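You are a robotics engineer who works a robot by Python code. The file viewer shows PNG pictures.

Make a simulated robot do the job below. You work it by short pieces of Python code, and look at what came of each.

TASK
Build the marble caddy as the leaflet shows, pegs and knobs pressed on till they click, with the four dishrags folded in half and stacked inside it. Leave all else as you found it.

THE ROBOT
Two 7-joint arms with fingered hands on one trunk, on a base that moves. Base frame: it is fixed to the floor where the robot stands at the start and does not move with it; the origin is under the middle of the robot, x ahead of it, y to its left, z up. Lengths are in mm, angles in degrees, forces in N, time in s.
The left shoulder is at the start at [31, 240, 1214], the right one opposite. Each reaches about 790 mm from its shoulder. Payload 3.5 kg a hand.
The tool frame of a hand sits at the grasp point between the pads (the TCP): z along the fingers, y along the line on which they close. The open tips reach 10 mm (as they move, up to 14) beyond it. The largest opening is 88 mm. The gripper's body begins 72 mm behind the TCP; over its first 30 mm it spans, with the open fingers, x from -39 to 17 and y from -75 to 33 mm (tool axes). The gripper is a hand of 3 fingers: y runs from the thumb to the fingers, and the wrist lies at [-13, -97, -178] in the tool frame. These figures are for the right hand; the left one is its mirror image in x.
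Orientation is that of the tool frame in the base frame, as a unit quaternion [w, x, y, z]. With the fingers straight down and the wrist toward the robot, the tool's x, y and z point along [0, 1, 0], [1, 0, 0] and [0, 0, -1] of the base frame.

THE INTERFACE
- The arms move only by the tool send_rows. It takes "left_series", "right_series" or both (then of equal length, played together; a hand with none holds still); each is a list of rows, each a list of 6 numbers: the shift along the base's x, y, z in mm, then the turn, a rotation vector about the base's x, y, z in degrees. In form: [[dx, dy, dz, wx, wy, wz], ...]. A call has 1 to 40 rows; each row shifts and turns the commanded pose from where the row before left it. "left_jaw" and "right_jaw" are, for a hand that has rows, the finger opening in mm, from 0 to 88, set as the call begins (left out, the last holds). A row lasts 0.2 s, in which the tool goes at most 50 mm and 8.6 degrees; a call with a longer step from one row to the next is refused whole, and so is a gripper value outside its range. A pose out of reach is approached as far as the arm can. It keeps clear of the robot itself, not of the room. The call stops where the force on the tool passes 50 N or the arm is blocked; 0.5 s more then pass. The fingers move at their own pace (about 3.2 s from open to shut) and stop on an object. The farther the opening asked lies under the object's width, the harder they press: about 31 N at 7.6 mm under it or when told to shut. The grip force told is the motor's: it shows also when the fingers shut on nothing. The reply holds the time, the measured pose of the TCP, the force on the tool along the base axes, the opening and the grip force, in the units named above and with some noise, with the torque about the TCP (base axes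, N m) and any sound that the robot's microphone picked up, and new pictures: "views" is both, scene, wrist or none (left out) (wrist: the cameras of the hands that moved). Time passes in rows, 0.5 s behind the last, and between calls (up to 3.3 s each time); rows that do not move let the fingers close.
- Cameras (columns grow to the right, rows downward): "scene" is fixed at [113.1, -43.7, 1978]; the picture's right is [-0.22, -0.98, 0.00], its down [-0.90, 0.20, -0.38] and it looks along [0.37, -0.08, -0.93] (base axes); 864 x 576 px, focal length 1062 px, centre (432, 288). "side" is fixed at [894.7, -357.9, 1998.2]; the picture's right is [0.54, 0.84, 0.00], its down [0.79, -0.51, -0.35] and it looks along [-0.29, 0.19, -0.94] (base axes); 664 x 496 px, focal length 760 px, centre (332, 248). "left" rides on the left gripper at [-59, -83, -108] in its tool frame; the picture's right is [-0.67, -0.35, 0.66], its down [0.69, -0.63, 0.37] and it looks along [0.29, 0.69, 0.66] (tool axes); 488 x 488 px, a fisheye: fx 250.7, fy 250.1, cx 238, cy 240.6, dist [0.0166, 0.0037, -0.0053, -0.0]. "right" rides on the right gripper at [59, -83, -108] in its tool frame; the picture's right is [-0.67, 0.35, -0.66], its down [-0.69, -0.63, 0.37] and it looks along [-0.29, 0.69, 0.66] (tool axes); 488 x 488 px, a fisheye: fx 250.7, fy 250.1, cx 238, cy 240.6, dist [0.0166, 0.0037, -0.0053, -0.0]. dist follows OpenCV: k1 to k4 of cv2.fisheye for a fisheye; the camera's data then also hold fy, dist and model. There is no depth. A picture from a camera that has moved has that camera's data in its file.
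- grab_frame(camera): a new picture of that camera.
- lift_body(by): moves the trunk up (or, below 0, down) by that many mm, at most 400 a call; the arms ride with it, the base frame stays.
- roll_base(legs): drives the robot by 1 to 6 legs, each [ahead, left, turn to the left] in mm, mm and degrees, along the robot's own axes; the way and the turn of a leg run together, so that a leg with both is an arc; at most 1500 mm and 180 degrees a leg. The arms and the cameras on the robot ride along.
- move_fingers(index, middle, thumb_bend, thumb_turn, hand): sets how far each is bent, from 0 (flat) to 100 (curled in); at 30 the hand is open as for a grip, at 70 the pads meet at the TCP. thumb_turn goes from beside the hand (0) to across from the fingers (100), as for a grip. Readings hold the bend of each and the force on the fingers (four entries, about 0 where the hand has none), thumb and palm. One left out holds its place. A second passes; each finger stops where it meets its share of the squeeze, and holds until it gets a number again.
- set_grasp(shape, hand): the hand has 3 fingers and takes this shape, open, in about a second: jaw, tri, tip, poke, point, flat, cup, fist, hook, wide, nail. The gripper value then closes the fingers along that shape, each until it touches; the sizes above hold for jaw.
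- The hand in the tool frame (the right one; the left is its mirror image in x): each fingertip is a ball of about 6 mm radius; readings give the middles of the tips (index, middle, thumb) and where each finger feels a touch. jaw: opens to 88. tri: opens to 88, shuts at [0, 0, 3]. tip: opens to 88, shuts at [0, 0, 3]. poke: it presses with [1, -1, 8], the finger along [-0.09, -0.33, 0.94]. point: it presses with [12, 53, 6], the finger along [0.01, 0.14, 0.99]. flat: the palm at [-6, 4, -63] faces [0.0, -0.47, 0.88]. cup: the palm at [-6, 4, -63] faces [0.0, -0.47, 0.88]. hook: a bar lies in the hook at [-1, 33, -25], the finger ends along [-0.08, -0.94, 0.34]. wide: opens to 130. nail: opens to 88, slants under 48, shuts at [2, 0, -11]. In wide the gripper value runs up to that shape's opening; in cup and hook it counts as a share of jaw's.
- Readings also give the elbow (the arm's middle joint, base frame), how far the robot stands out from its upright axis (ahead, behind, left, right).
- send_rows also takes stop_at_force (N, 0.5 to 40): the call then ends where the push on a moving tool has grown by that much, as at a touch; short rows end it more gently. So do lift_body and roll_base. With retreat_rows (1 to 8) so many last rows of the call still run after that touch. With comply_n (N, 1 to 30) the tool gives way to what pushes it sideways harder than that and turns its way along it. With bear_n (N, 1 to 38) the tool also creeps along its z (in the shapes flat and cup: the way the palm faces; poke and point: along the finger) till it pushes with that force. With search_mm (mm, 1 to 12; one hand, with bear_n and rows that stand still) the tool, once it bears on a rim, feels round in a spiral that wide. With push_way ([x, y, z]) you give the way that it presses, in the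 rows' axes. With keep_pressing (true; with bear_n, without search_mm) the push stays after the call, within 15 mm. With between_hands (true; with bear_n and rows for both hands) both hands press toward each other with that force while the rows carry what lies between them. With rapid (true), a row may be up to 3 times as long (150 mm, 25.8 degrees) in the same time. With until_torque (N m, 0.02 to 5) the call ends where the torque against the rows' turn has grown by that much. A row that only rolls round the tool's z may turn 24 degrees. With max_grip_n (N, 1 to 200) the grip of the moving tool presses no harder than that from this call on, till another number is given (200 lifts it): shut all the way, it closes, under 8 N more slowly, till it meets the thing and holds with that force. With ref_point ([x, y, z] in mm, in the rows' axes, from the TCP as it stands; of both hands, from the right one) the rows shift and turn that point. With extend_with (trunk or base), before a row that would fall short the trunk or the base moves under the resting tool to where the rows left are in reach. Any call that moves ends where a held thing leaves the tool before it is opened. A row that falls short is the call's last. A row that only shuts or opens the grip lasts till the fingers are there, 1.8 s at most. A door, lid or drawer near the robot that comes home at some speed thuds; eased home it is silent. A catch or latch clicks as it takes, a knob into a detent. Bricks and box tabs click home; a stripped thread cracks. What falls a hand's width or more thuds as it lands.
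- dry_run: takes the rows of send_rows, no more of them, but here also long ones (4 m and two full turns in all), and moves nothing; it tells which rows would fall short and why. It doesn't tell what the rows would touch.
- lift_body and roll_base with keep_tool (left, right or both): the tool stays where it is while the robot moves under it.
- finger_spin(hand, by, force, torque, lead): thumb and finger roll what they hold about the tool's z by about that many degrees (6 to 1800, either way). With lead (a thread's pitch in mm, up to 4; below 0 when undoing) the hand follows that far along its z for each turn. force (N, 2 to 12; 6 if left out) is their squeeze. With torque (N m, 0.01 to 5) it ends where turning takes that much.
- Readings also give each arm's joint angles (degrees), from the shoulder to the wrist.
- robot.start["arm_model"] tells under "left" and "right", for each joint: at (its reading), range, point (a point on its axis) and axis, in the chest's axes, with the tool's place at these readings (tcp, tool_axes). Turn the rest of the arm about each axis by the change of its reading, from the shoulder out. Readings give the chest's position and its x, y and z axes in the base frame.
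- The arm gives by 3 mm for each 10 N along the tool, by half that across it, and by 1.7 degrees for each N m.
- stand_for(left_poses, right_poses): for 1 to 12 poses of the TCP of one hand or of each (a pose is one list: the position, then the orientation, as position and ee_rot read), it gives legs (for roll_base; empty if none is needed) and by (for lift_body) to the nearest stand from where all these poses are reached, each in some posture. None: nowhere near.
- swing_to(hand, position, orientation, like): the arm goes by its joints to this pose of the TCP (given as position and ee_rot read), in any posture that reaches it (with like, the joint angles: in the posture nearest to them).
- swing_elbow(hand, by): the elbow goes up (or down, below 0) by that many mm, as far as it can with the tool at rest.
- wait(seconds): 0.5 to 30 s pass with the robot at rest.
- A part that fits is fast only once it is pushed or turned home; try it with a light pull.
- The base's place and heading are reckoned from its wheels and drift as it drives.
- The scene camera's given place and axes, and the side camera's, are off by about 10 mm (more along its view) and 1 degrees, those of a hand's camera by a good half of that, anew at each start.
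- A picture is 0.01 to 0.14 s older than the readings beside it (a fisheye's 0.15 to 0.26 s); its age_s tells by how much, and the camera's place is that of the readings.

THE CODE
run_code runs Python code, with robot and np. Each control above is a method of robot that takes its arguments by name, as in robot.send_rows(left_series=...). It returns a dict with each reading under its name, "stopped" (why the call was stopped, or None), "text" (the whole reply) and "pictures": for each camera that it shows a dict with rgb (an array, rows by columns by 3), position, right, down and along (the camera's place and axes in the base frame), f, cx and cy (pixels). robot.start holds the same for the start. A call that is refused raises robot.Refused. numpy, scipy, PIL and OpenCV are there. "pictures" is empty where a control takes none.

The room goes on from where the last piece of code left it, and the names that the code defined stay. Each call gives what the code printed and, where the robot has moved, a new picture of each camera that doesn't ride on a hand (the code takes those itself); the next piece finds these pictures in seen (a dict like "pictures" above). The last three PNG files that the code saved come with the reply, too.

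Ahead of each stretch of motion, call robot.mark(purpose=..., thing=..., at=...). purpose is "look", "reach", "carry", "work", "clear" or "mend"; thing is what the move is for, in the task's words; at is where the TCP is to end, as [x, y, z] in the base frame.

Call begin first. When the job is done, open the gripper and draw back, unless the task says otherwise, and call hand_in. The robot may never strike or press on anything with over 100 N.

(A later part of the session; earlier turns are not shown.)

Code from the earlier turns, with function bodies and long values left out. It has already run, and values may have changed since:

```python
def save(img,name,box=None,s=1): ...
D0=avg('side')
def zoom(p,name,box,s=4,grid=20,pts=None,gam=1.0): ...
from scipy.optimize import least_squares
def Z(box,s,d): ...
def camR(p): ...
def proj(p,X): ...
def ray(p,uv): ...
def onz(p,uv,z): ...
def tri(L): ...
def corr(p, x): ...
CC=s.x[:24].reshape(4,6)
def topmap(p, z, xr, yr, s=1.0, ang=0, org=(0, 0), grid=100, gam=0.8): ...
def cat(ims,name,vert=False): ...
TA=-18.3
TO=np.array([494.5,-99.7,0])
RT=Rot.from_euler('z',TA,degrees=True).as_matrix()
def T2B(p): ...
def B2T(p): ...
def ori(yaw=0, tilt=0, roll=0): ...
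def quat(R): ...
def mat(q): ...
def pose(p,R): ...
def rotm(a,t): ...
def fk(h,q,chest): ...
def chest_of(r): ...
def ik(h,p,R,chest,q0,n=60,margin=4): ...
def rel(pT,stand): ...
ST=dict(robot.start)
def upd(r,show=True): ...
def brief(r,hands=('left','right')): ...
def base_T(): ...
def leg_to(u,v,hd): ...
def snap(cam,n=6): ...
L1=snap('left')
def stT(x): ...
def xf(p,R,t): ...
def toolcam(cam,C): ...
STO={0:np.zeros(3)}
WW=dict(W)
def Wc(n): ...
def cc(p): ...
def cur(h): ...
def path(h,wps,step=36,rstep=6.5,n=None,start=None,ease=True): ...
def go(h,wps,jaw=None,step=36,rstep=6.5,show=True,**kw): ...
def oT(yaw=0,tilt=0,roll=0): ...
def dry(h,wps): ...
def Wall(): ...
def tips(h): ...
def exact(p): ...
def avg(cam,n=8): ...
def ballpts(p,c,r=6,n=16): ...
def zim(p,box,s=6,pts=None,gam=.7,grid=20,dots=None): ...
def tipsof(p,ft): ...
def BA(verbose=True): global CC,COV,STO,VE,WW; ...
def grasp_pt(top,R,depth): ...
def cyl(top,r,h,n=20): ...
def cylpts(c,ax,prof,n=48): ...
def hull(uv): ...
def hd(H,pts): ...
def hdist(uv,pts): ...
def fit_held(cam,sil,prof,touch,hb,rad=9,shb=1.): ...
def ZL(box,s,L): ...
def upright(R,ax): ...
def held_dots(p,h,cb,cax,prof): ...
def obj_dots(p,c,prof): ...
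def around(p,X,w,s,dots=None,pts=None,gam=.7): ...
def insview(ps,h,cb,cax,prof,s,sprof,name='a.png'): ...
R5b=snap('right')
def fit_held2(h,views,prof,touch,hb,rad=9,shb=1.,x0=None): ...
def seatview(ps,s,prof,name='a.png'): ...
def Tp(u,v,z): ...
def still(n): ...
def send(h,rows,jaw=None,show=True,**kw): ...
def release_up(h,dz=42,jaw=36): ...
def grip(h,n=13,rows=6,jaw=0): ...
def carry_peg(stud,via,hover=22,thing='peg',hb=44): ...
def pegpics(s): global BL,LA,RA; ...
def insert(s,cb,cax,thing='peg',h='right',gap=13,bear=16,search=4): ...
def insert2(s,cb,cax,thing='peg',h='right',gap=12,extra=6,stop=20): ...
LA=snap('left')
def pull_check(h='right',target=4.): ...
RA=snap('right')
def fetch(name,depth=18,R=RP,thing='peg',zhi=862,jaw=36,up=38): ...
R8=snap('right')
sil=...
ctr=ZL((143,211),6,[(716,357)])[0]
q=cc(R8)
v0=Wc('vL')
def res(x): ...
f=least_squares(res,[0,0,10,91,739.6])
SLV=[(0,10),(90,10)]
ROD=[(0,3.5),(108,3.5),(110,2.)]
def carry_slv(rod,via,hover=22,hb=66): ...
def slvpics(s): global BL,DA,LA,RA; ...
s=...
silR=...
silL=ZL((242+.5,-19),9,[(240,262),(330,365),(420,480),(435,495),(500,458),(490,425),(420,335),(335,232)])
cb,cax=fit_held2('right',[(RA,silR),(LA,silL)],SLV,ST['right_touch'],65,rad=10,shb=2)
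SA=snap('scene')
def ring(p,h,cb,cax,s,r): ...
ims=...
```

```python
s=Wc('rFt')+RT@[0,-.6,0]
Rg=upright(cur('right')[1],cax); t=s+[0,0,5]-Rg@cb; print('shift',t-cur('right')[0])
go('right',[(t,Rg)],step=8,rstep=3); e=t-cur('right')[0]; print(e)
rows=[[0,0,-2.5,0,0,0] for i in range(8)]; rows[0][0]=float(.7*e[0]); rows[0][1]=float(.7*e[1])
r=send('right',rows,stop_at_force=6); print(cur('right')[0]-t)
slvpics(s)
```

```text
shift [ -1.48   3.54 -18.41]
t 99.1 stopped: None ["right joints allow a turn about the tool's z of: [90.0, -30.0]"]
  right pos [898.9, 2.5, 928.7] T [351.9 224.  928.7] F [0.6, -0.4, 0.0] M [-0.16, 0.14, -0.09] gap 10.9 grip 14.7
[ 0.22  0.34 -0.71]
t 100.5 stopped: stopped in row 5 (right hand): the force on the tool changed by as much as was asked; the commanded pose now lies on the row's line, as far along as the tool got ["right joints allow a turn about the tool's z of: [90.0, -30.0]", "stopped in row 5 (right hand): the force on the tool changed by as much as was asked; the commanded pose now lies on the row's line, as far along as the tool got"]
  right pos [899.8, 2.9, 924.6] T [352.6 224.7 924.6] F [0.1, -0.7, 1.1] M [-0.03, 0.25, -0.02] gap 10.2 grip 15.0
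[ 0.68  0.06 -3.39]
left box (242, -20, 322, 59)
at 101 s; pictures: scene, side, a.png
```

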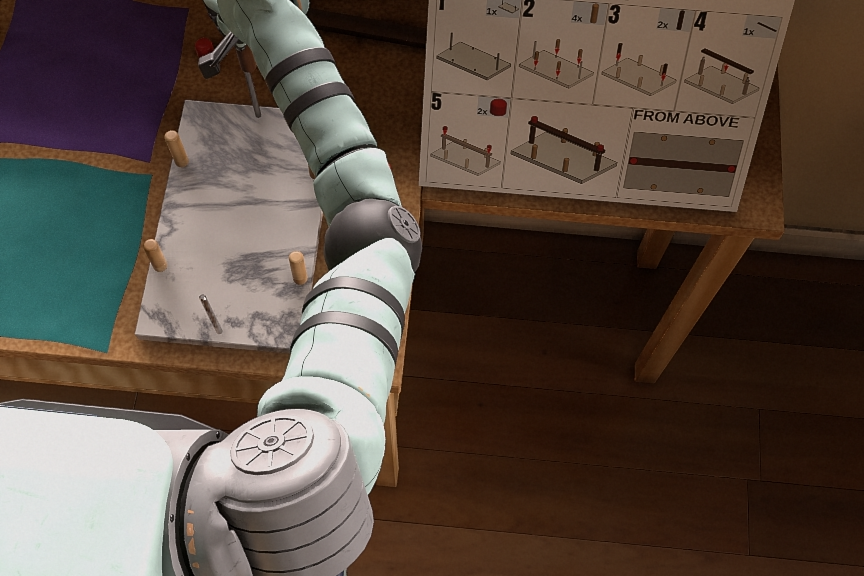

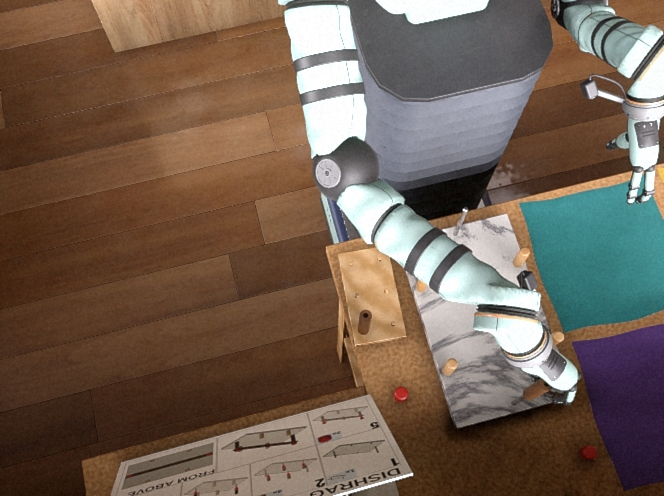

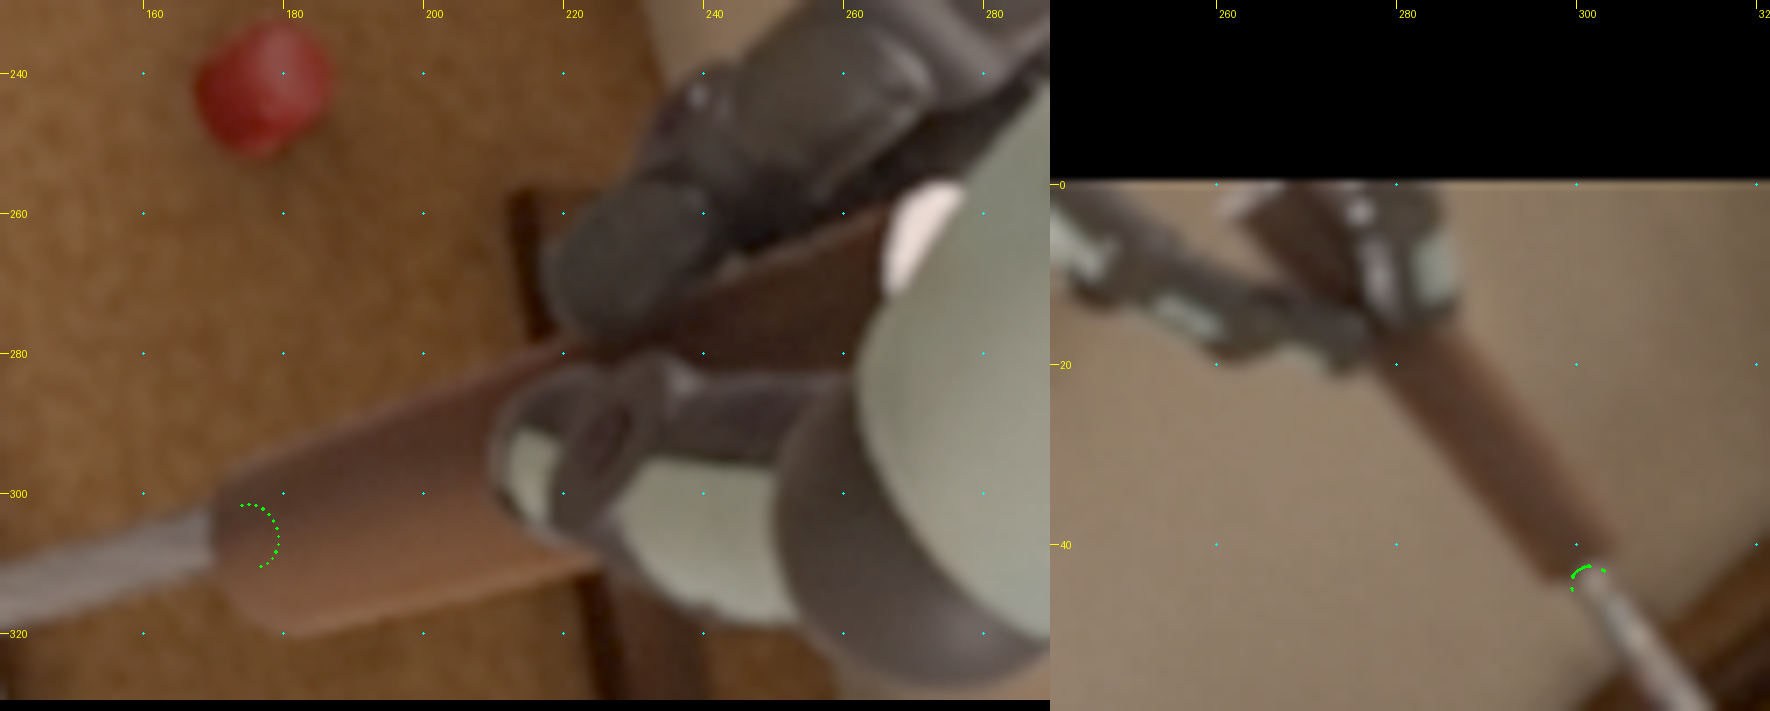

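```python
robot.mark(purpose='work',thing='sleeve',at=(t-[0,0,115]).tolist())
r=send('right',still(3),bear_n=6,search_mm=4,push_way=[0,0,-1]); print(cur('right')[0]-t,ST.get('right_touch'))
RA=snap('right'); LA=snap('left')
cat([zim(RA,(100,210,300,350),5,dots=obj_dots(RA,s-[0,0,110],ROD),gam=.6),zim(LA,(260,0,360,100),7,dots=obj_dots(LA,s-[0,0,110],ROD),gam=.6)],'a.png')
```

```text
t 117.5 stopped: None ["right joints allow a turn about the tool's z of: [80.0, -20.0]", 'the right tool went since the first touch: [-2.2, 2.2, -80.0]']
  right pos [897.0, 4.6, 844.2] T [349.4 225.4 844.2] F [-0.3, -0.9, 0.5] M [0.18, 0.02, -0.18] gap 11.6 grip 10.4
[ -2.12   1.76 -83.79] [[0.7, 3.0, 2.2], [-7.6, 8.8, 2.6], [-1.8, -7.9, 1.8]]
at 117 s; pictures: scene, side, a.png
```

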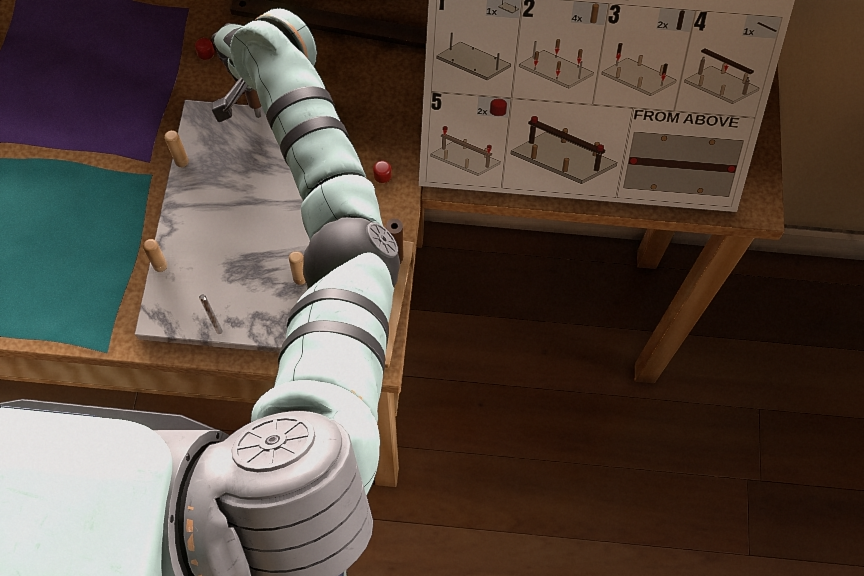

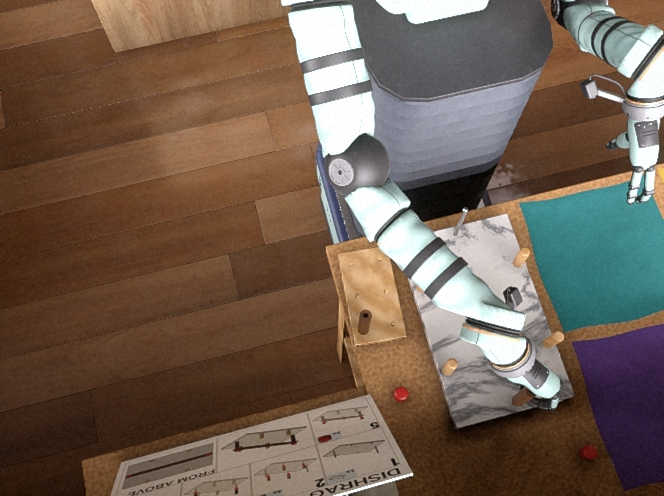

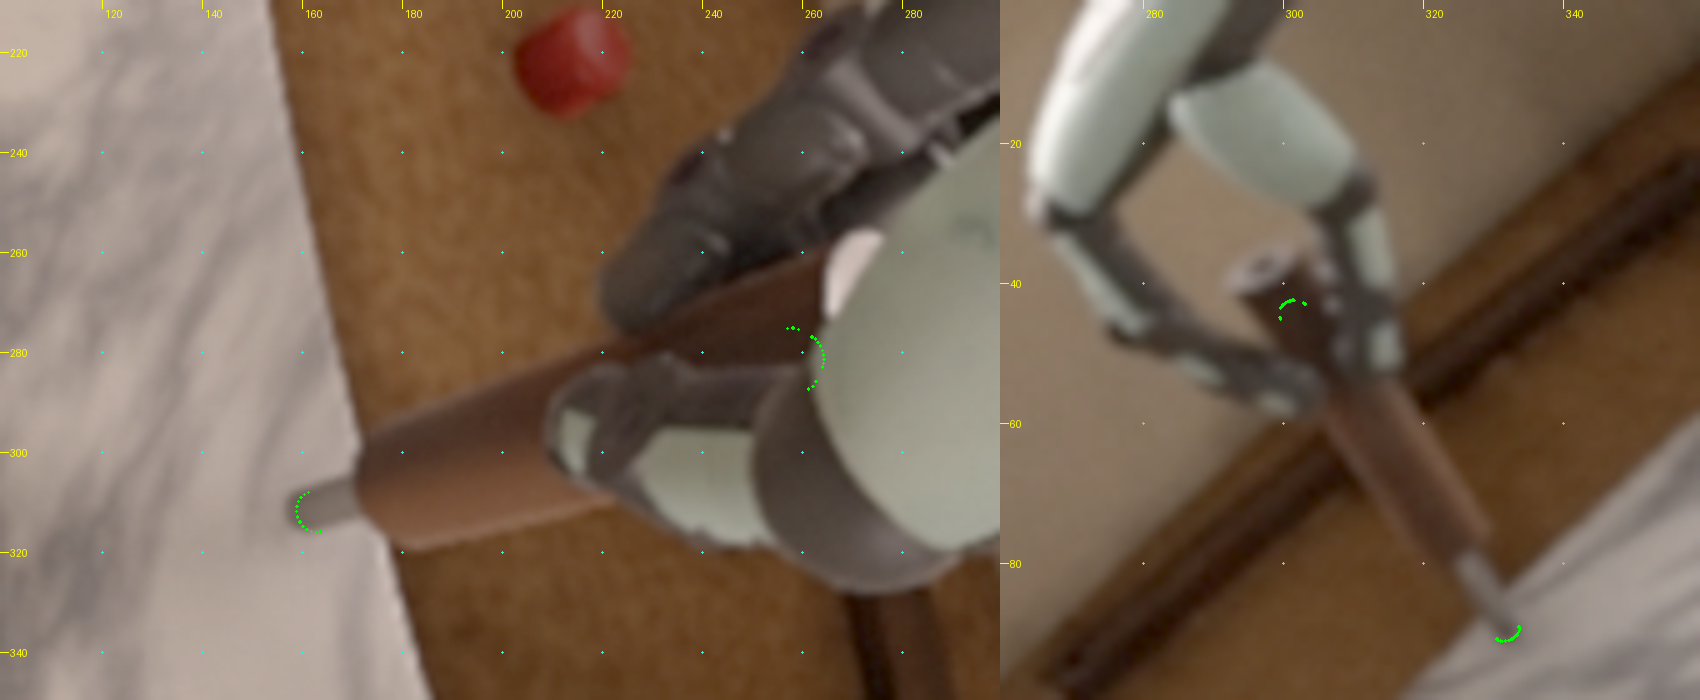

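```python
r=send('right',[[0,0,-5,0,0,0]]*5+[[0,0,-2.5,0,0,0]]*5,stop_at_force=9); print(cur('right')[0]-t,ST.get('right_touch'))
RA=snap('right'); LA=snap('left'); b=Wc('rFb')
cat([zim(RA,(140,210,340,350),5,dots=obj_dots(RA,b,SLV),gam=.6),zim(LA,(260,20,360,120),7,dots=obj_dots(LA,b,SLV),gam=.6)],'a.png')
```

```text
t 120.0 stopped: None ["right joints allow a turn about the tool's z of: [70.0, 0.0]"]
  right pos [896.8, 5.9, 810.2] T [348.8 226.6 810.2] F [-2.9, 4.4, 4.9] M [0.02, 0.3, 0.04] gap 10.9 grip 15.4
[  -2.32    3.06 -117.79] [[-0.3, 1.4, 2.9], [-9.5, 9.3, 2.6], [-1.9, -7.7, 2.0]]
at 120 s; pictures: scene, side, a.png
```

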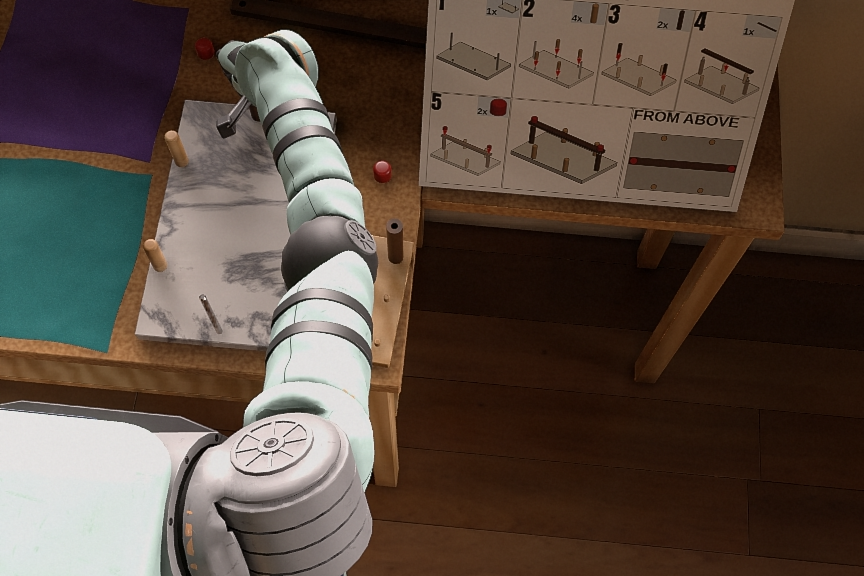

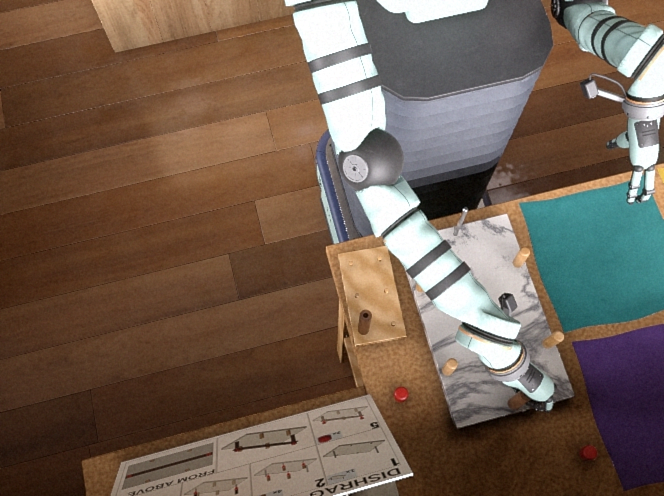

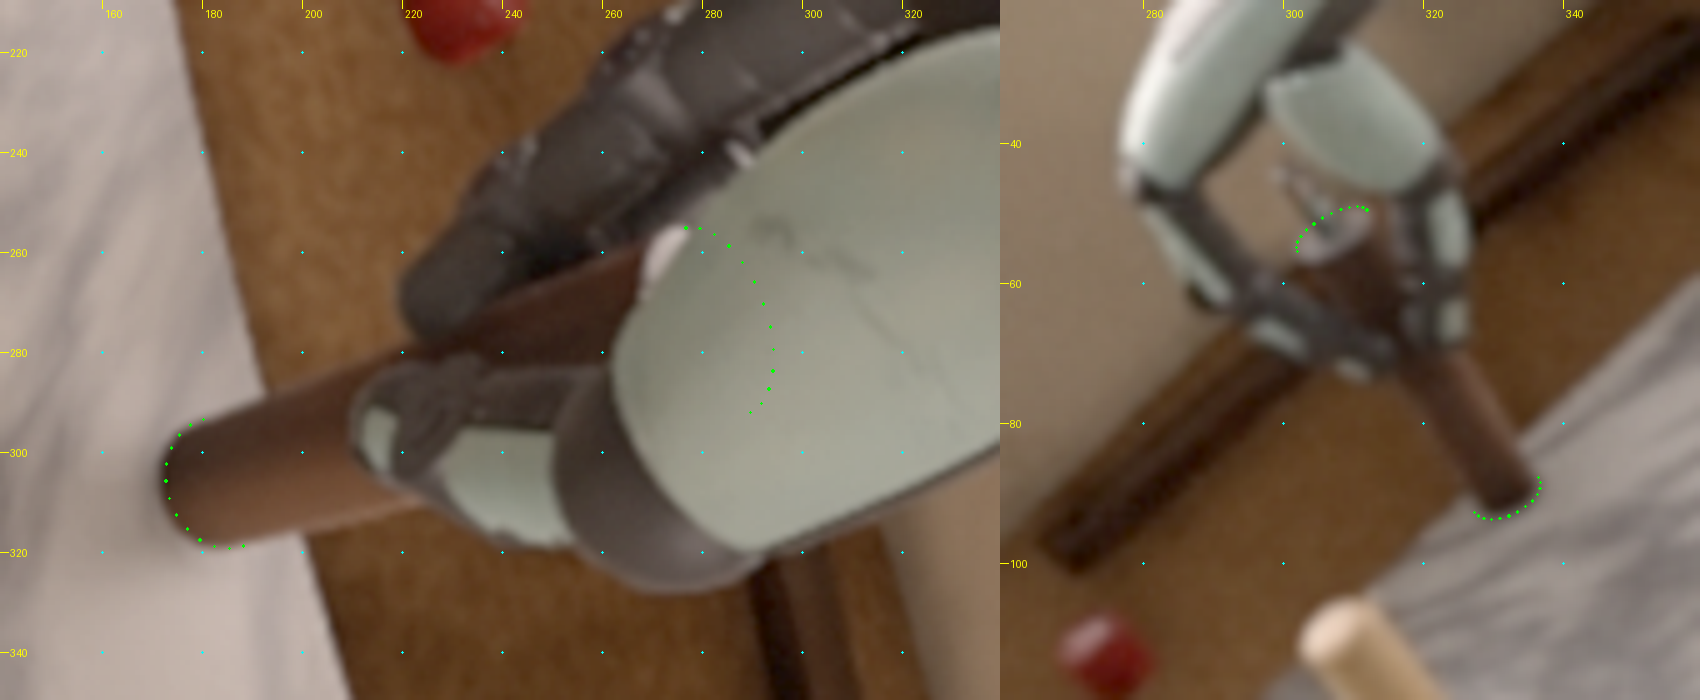

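```python
OFF=np.array([-.5,0.2,0])
WW['vR2']=WW['vR']+stT(STO[1])[0]@(RT@[-1.,0,-1.5])
t=fetch('vR2',depth=25,thing='sleeve',jaw=40,up=66,zhi=888)
R8=snap('right')
cat([around(R8,Wc('vR2')-[0,0,40],75,6,obj_dots(R8,Wc('vR2')-[0,0,90],SLV))],'a.png')
```

```text
t 127.0 stopped: None ["right joints allow a turn about the tool's z of: [120.0, -230.0]"]
  right pos [658.0, -136.4, 804.8] T [166.8  16.5 804.8] F [-0.4, -0.7, 0.3] M [-0.08, 0.11, -0.07] gap 40.1 grip 0.0
err [ 0.23 -0.21 -0.22]
right box (141, 211, 291, 361) s 6
at 127 s; pictures: scene, side, a.png
```

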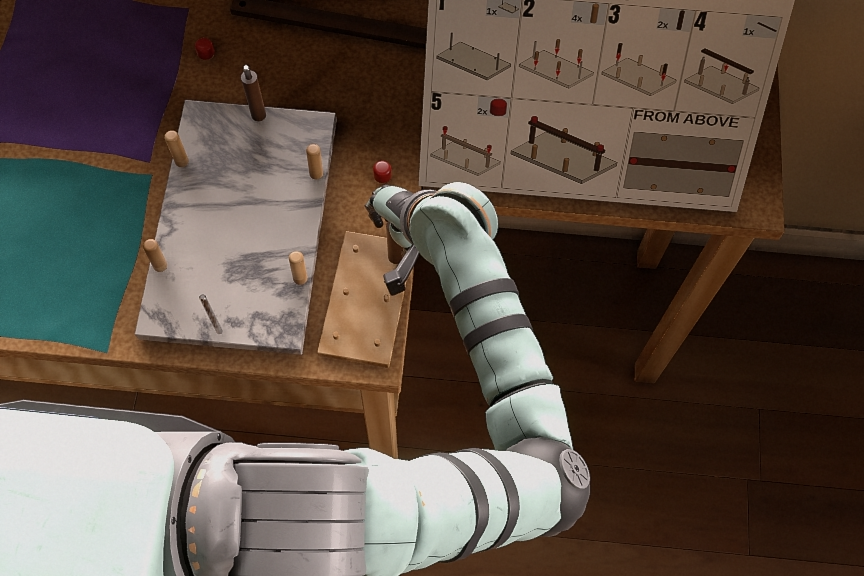

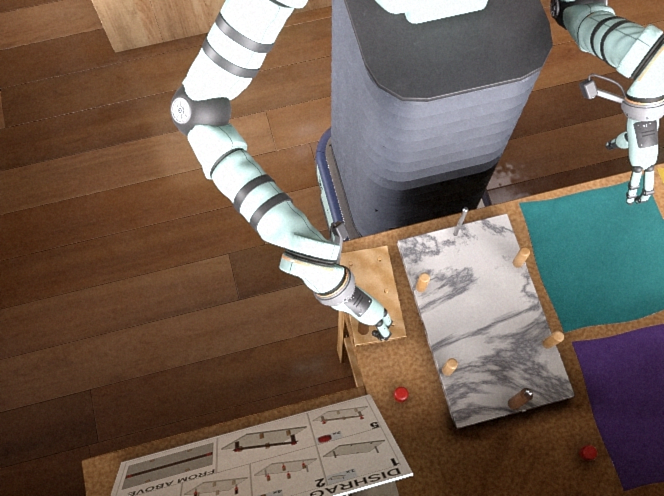

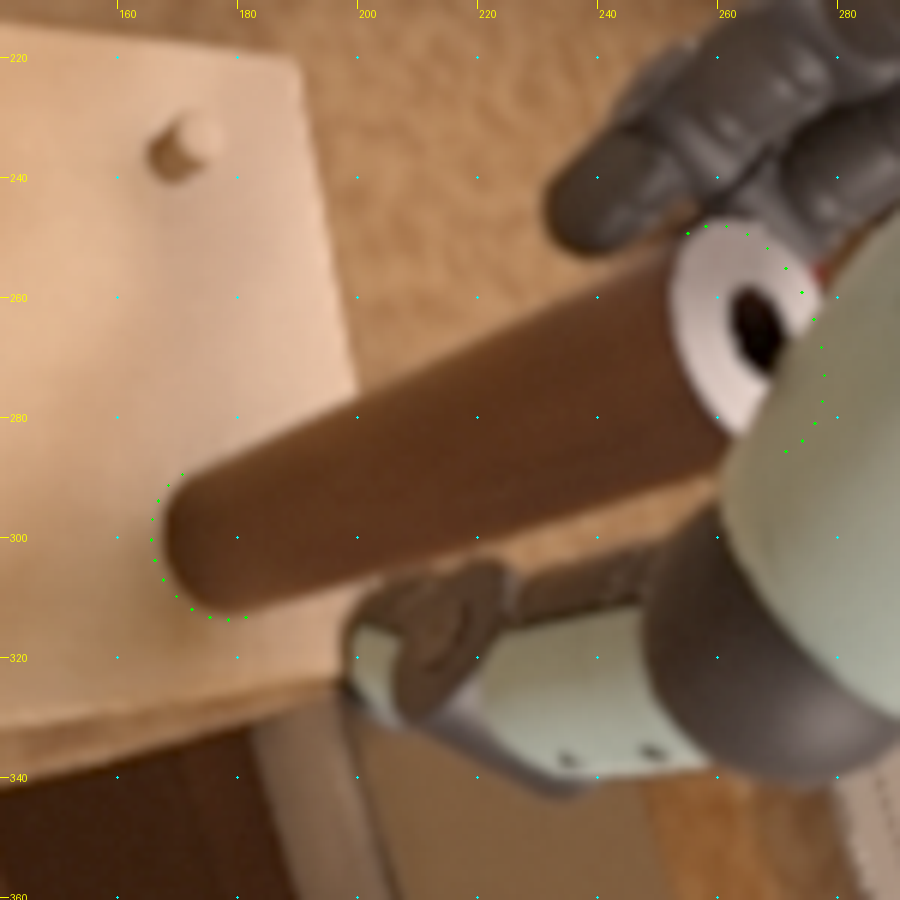

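```python
d=RT@[1.2,.2,0]
r=send('right',[d.tolist()+[0,0,0]]+still(6),0,max_grip_n=15); print(ST.get('right_touch'),ST['right_finger forces'])
if ST['right_gripper_force']>7 and ST['right_finger_gap']>5:
    s=carry_slv('rNt',[Tp(150,50,895),Tp(85,160,952)],hb=64,hover=20)
    slvpics(s)
```

```text
t 128.8 stopped: None ["right joints allow a turn about the tool's z of: [120.0, -230.0]"]
  right pos [659.0, -136.4, 804.2] T [167.7  16.8 804.2] F [-0.2, -0.9, 0.2] M [-0.13, -0.02, -0.12] gap 12.2 grip 10.5
[[3.8, 9.4, 2.9], [-7.3, 7.8, 3.8], [-1.2, -9.3, 3.4]] [3.9, 4.3, 0.0, 0.0, 7.5, 0.0]
t 131.9 stopped: None ["right joints allow a turn about the tool's z of: [60.0, -300.0]"]
  right pos [606.6, 97.7, 944.0] T [ 44.4 222.6 944. ] F [0.2, -0.6, 0.4] M [0.06, 0.15, -0.15] gap 12.6 grip 10.3
err [-0.67  0.31 -0.34] [[3.3, 7.5, 3.0], [-7.7, 8.0, 3.1], [-0.4, -8.9, 2.5]] [5.1, 6.0, 0.0, 0.0, 10.0, 0.0]
left box (458, -2, 538, 77)
at 132 s; pictures: scene, side, a.png
```

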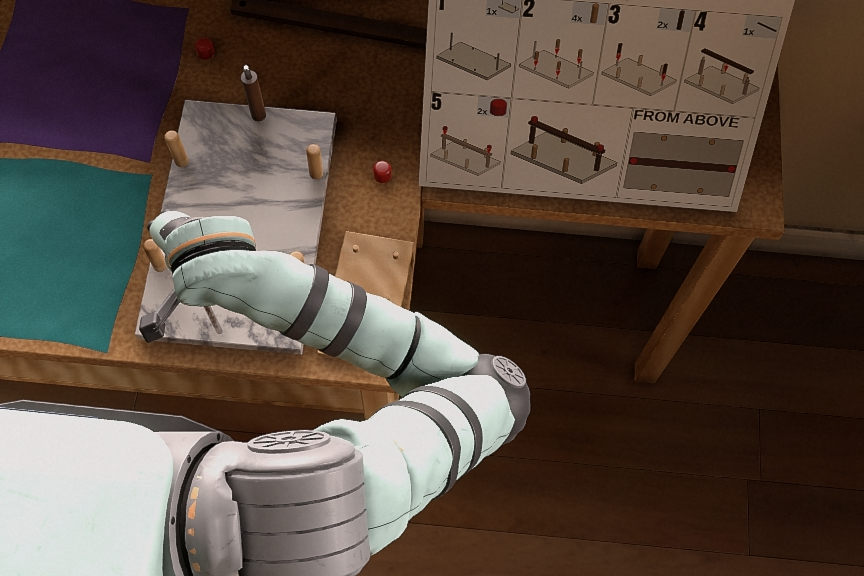

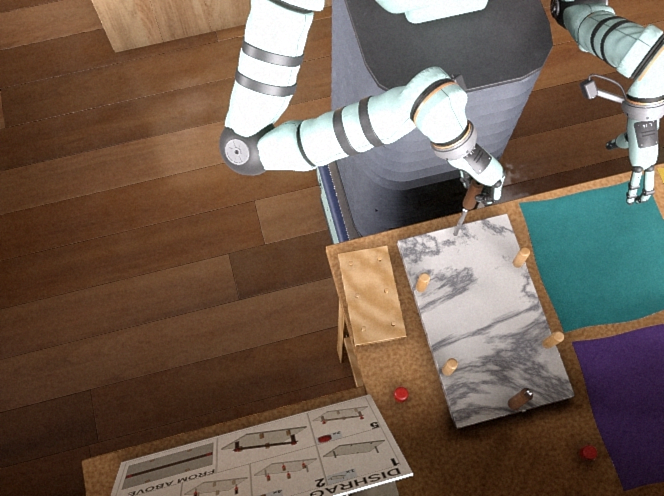

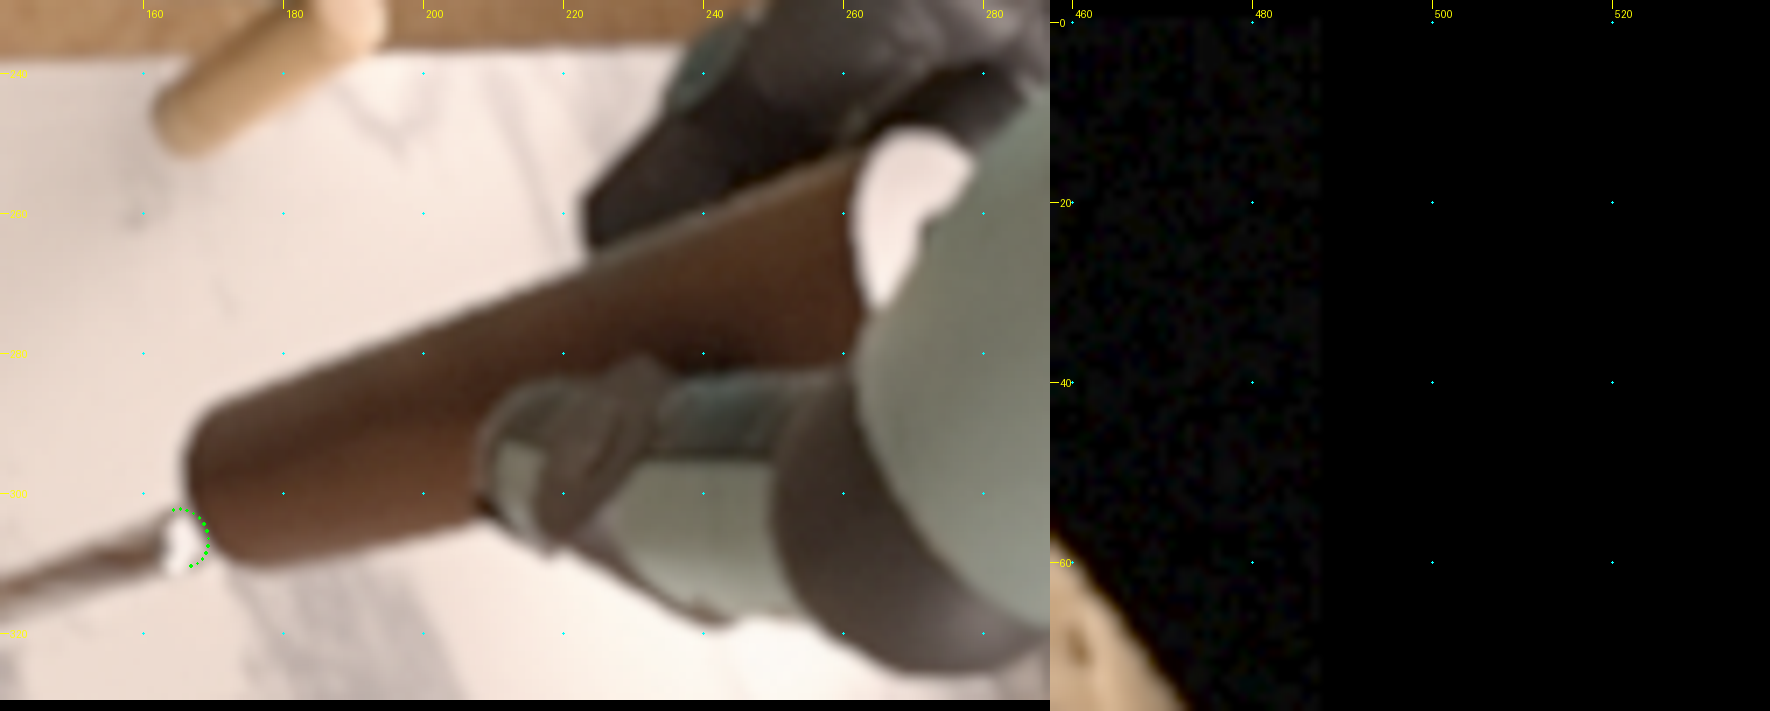

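```python
silR=ZL((140,230),7,[(220,402),(350,352),(500,295),(700,217),(850,150),(910,127),(950,140),(183,465),(205,535),(260,568),(340,555),(460,524)])
ringR=ZL((140,230),7,[(852,210),(866,290),(865,150)])
def fit_slv(silR,ringR,touch,hb,shb):
    q=toolcam('right',CC[3])
    def un(x):
        ax=np.array([x[3],x[4],-1]); ax/=np.linalg.norm(ax); return x[:3],ax
    def res(x):
        c,ax=un(x); r=[[(c[2]-hb)/shb],hdist(proj(q,cylpts(c,ax,SLV)),silR)/.6,hdist(proj(q,cylpts(c,ax,SLV[1:])),ringR)/.6]
        for tt in touch:
            d=np.array(tt)-c; r.append([(np.linalg.norm(d-ax*(d@ax))-9.3)/.8])
        return np.concatenate(r)
    f=least_squares(res,[0,0,hb,0,0],x_scale=[1,1,1,.02,.02]); c,ax=un(f.x); print(c,ax.round(3).tolist(),f.fun.round(1)); return c,ax
cb,cax=fit_slv(silR,ringR,ST['right_touch'],63.5,1.)
SA=snap('scene')
ims=[around(p,s+[0,0,10],w,sc,np.vstack([held_dots(p,'right',cb,cax,SLV),obj_dots(p,s-[0,0,110],ROD)]),gam=.6) for p,w,sc in((DA,30,14),)]
ims.append(zim(RA,(110,270,210,335),9,dots=np.vstack([held_dots(RA,'right',cb,cax,SLV),obj_dots(RA,s-[0,0,110],ROD)]),gam=1.))
cat(ims,'a.png')
```

```text
[ 1.88  0.55 61.41] [-0.056, 0.013, -0.998] [-2.1 -0.2 -1.  -1.5 -1.7 -0.1  0.8  1.1  0.7  0.1 -1.  -1.  -1.2  0.1 -0.3  1.1 -1.9 -0.1  1.2]
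side box (435, 176, 495, 236) s 14
at 132 s; pictures: a.png
```

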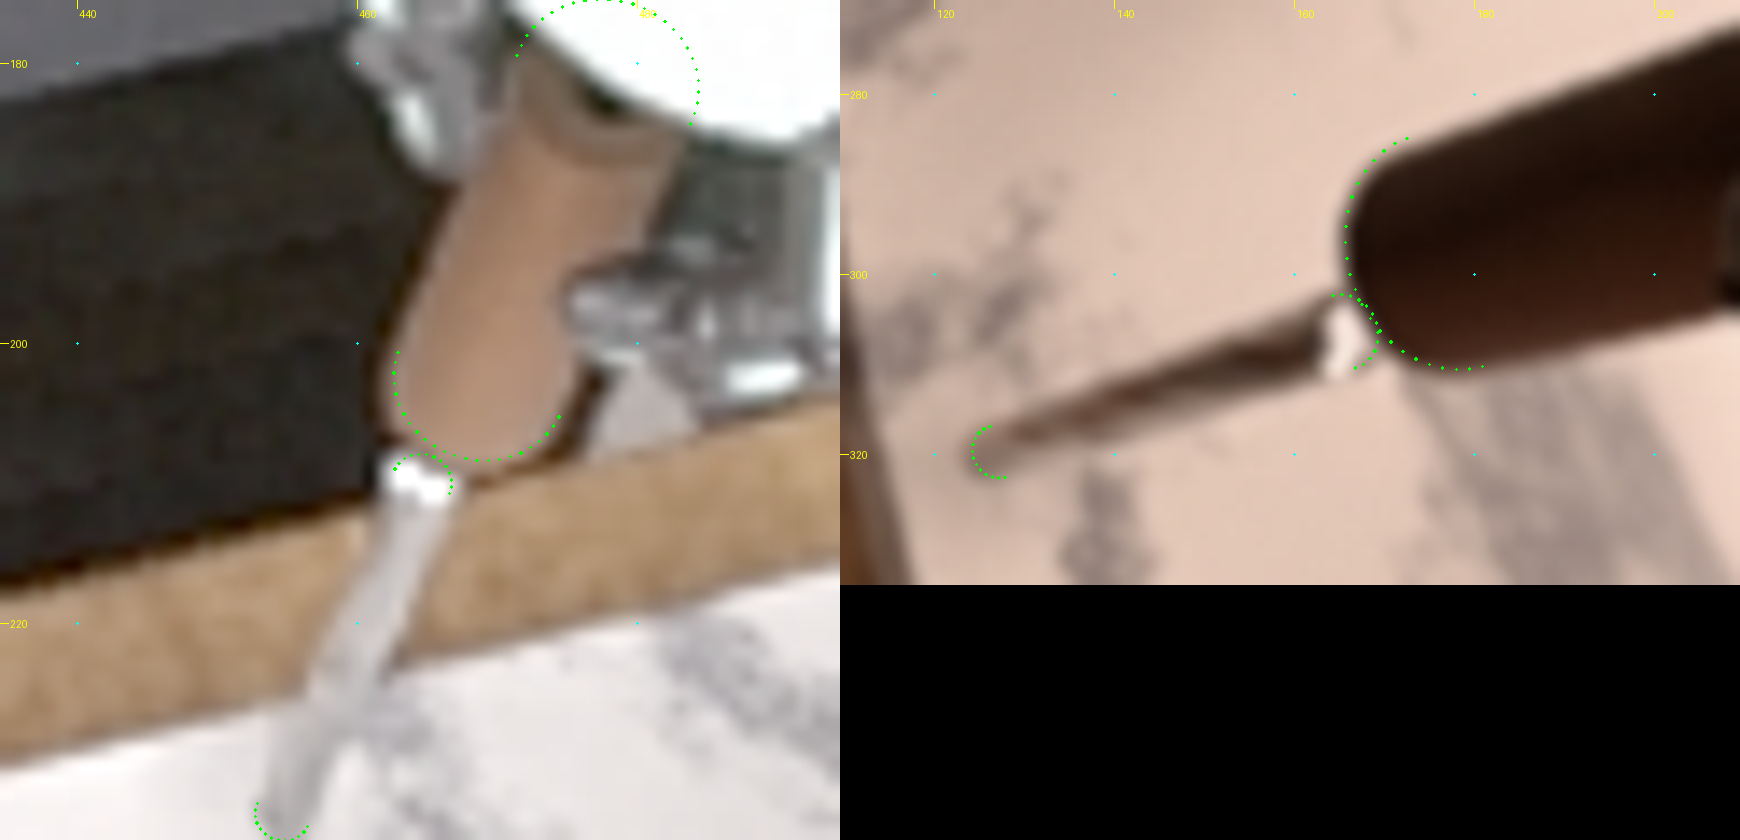

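```python
s=Wc('rNt')+RT@[-1.2,-.3,0]
Rg=upright(cur('right')[1],cax); t=s+[0,0,6]-Rg@cb; print('shift',t-cur('right')[0])
go('right',[(t,Rg)],step=8,rstep=3); e=t-cur('right')[0]; print(e)
robot.mark(purpose='work',thing='sleeve',at=(t-[0,0,116]).tolist())
rows=[[0,0,-2.5,0,0,0] for i in range(8)]; rows[0][0]=float(.7*e[0]); rows[0][1]=float(.7*e[1])
r=send('right',rows,stop_at_force=5); print(cur('right')[0]-t)
RA=snap('right'); DA=snap('side')
cat([around(DA,s+[0,0,10],30,12,np.vstack([held_dots(DA,'right',cb,cax,SLV),obj_dots(DA,s-[0,0,110],ROD)])),zim(RA,(120,250,260,335),7,dots=np.vstack([held_dots(RA,'right',cb,cax,SLV),obj_dots(RA,s-[0,0,110],ROD)]),gam=1.)],'a.png')
```

```text
shift [ -2.92  -0.41 -16.94]
t 133.6 stopped: None ["right joints allow a turn about the tool's z of: [70.0, -300.0]"]
  right pos [602.9, 97.2, 927.0] T [ 41.1 221.  927. ] F [0.2, -0.4, -0.5] M [0.1, 0.11, -0.27] gap 12.2 grip 10.9
[0.78 0.09 0.06]
t 135.6 stopped: None ["right joints allow a turn about the tool's z of: [70.0, -300.0]"]
  right pos [603.6, 97.3, 907.0] T [ 41.7 221.3 907. ] F [0.8, -1.3, 0.2] M [0.07, 0.11, -0.13] gap 13.3 grip 10.6
[ -0.08   0.01 -20.06]
side box (435, 176, 495, 236) s 12
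at 136 s; pictures: scene, side, a.png
```

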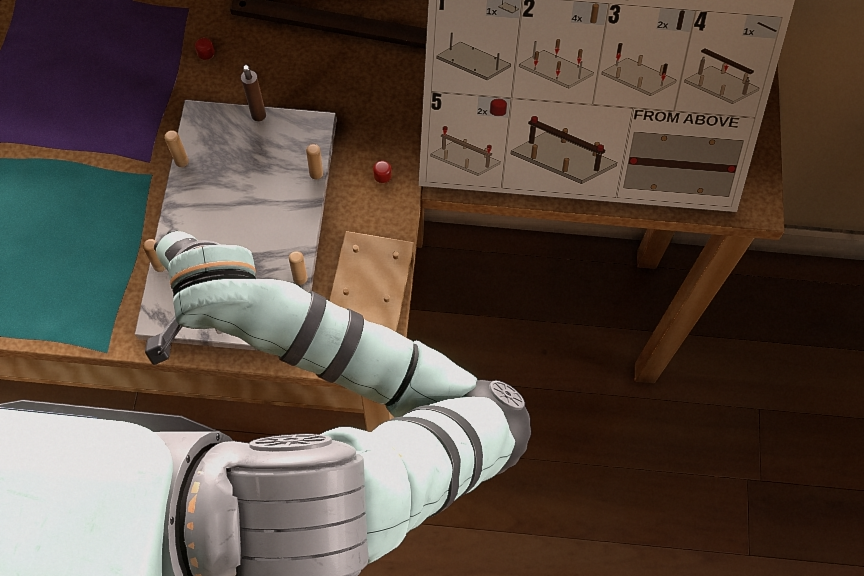

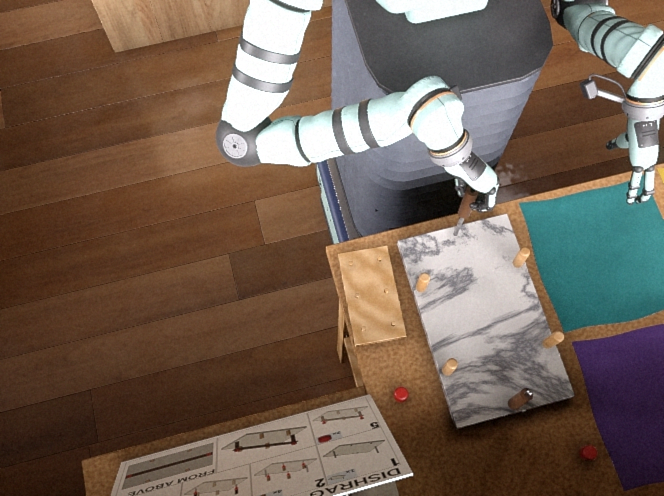

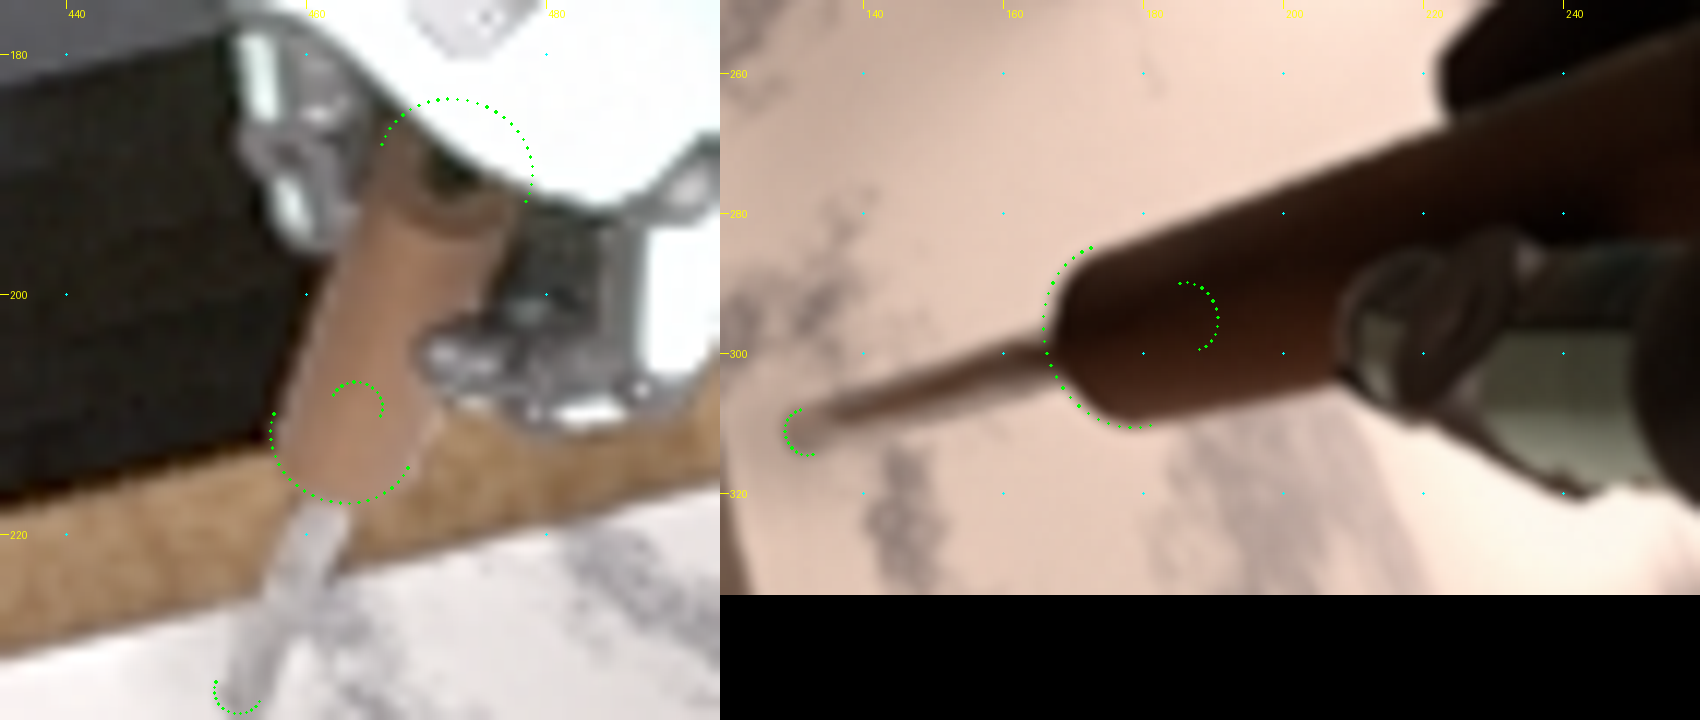

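```python
print(robot.dry_run(right_series=[[0,0,-20,0,0,0]]*5)['text'])
r=send('right',[[0,0,-6,0,0,0]]+[[0,0,-12,0,0,0]]*6+[[0,0,-6,0,0,0]])
if not r['stopped'] and abs(ST['right_contact_force'][2])<5:
    r=send('right',[[0,0,-3,0,0,0]]*6,stop_at_force=8)
print(cur('right')[0]-t,ST.get('right_touch'))
RA=snap('right'); b=Wc('rNb')
cat([zim(RA,(140,210,340,350),5,dots=obj_dots(RA,b,SLV),gam=.6)],'a.png')
```

```text
every row is in reach
right fingertips at the last pose, as now bent (base frame): [[612.0, 106.0, 805.0], [617.0, 93.0, 805.0], [591.0, 93.0, 805.0]]
t 137.7 stopped: None ["right joints allow a turn about the tool's z of: [70.0, -290.0]"]
  right pos [603.7, 98.0, 823.0] T [ 41.6 222.  823. ] F [1.0, -1.0, 0.8] M [0.14, 0.13, 0.11] gap 13.3 grip 10.3
t 139.5 stopped: stopped in row 6 (right hand): the force on the tool changed by as much as was asked; the commanded pose now lies on the row's line, as far along as the tool got ["right joints allow a turn about the tool's z of: [70.0, -290.0]", "stopped in row 6 (right hand): the force on the tool changed by as much as was asked; the commanded pose now lies on the row's line, as far along as the tool got"]
  right pos [603.8, 98.3, 810.4] T [ 41.6 222.3 810.4] F [0.7, -0.2, -0.4] M [0.17, 0.06, -0.19] gap 12.2 grip 15.0
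[   0.12    1.01 -116.66] [[2.7, 8.7, 2.9], [-7.4, 7.0, 2.9], [-1.7, -9.2, 3.1]]
at 140 s; pictures: scene, side, a.png
```

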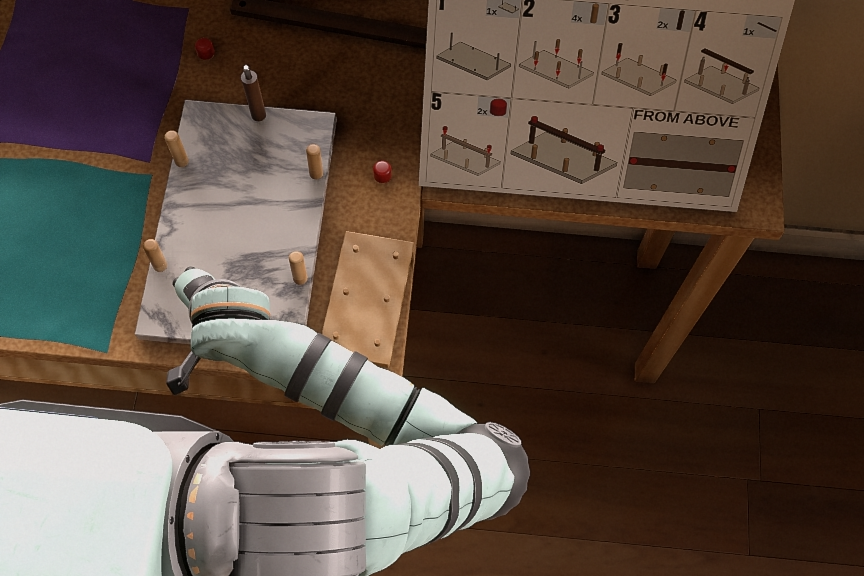

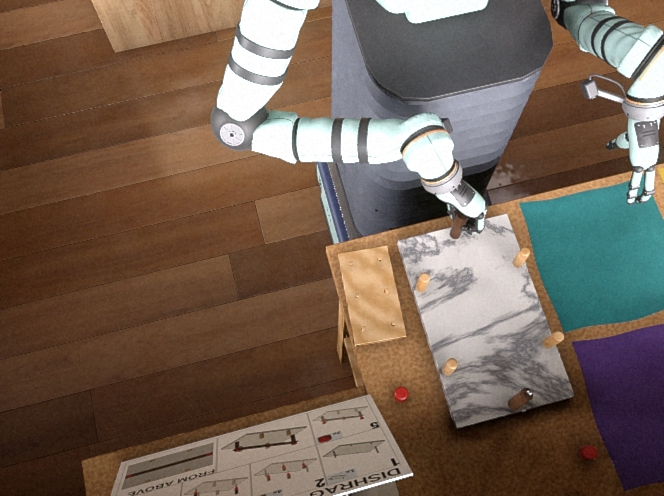

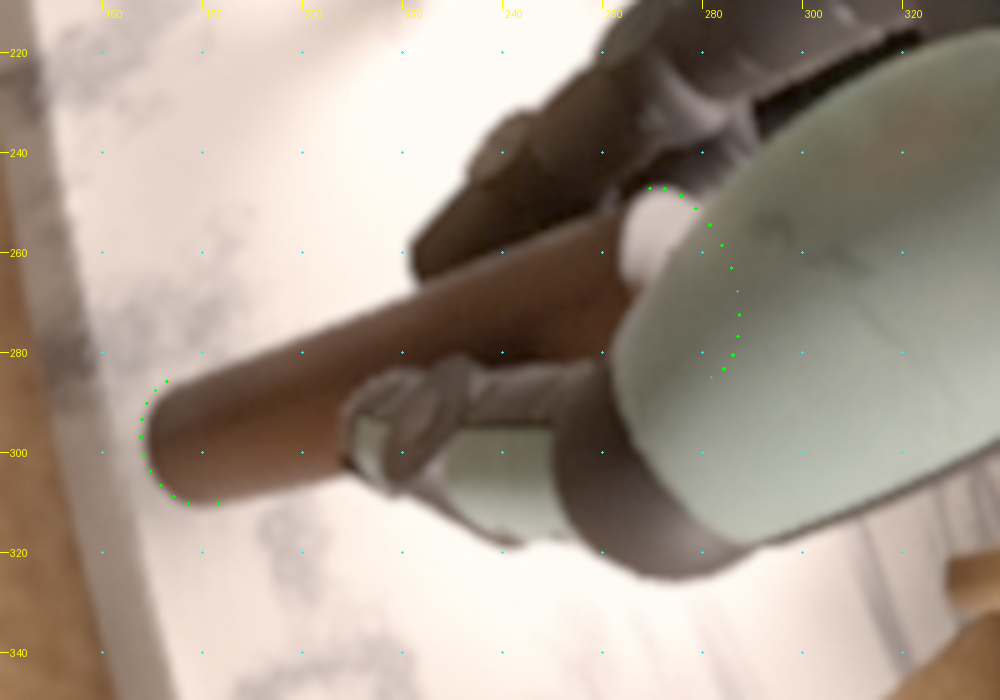

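```python
ZC=729.5
LA=snap('left',10)
def tmap(p,z,ur,vr,s=1.,grid=50,gam=.7): return topmap(cc(p),z,ur,vr,s,TA,TO[:2],grid,gam)
cat([tmap(LA,ZC,(-30,600),(320,920),1.3),tmap(R5b,ZC,(-30,600),(320,920),1.3)],'a.png')
for nm,uv in Z((0,0),3,dict(cPNR=(935,490),cPFR=(757,363),cPFL=(560,582),cPNL=(637,791),cTFR=(965,494),cTFL=(651,806),cTNL=(824,1227),cTNR=(1343,853),cYNR=(781,1257),cYNL=(497,1357),cYFL=(424,1030),cGNL=(421,1012))).items(): print('L1',nm,B2T(onz(cc(L1),uv,ZC)))
for nm,uv in Z((0,0),3,dict(cTFR=(414,801),cPNR=(466,776),cPFL=(752,416),cPNL=(384,283),cTFL=(351,283),cYFR=(342,250),cGNR=(374,254),cGFR=(729,386),cGFL=(634,208),cYFL=(350,88),cGNL=(372,97))).items(): print('R5',nm,B2T(onz(cc(R5b),uv,ZC)))
print(B2T(onz(cc(D0),(645,176),ZC)))
```

```text
L1 cPNR [281.59 358.76 729.5 ]
L1 cPFR [532.83 352.58 729.5 ]
L1 cPFL [536.35 598.43 729.5 ]
L1 cPNL [285.18 605.14 729.5 ]
L1 cTFR [263.11 350.87 729.5 ]
L1 cTFL [267.5  600.11 729.5 ]
L1 cTNL [ 15.99 609.07 729.5 ]
L1 cTNR [ 10.76 360.08 729.5 ]
L1 cYNR [ 12.59 636.42 729.5 ]
L1 cYNL [ 19.05 879.88 729.5 ]
L1 cYFL [271.54 876.51 729.5 ]
L1 cGNL [288.08 876.64 729.5 ]
R5 cTFR [261.98 351.11 729.5 ]
R5 cPNR [280.45 357.54 729.5 ]
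R5 cPFL [542.76 599.69 729.5 ]
R5 cPNL [285.34 608.14 729.5 ]
R5 cTFL [267.77 600.28 729.5 ]
R5 cYFR [263.96 629.41 729.5 ]
R5 cGNR [281.56 634.14 729.5 ]
R5 cGFR [533.75 626.07 729.5 ]
R5 cGFL [542.51 880.04 729.5 ]
R5 cYFL [271.41 885.07 729.5 ]
R5 cGNL [289.57 881.03 729.5 ]
[ 20.23 607.52 729.5 ]
at 140 s; pictures: a.png
```

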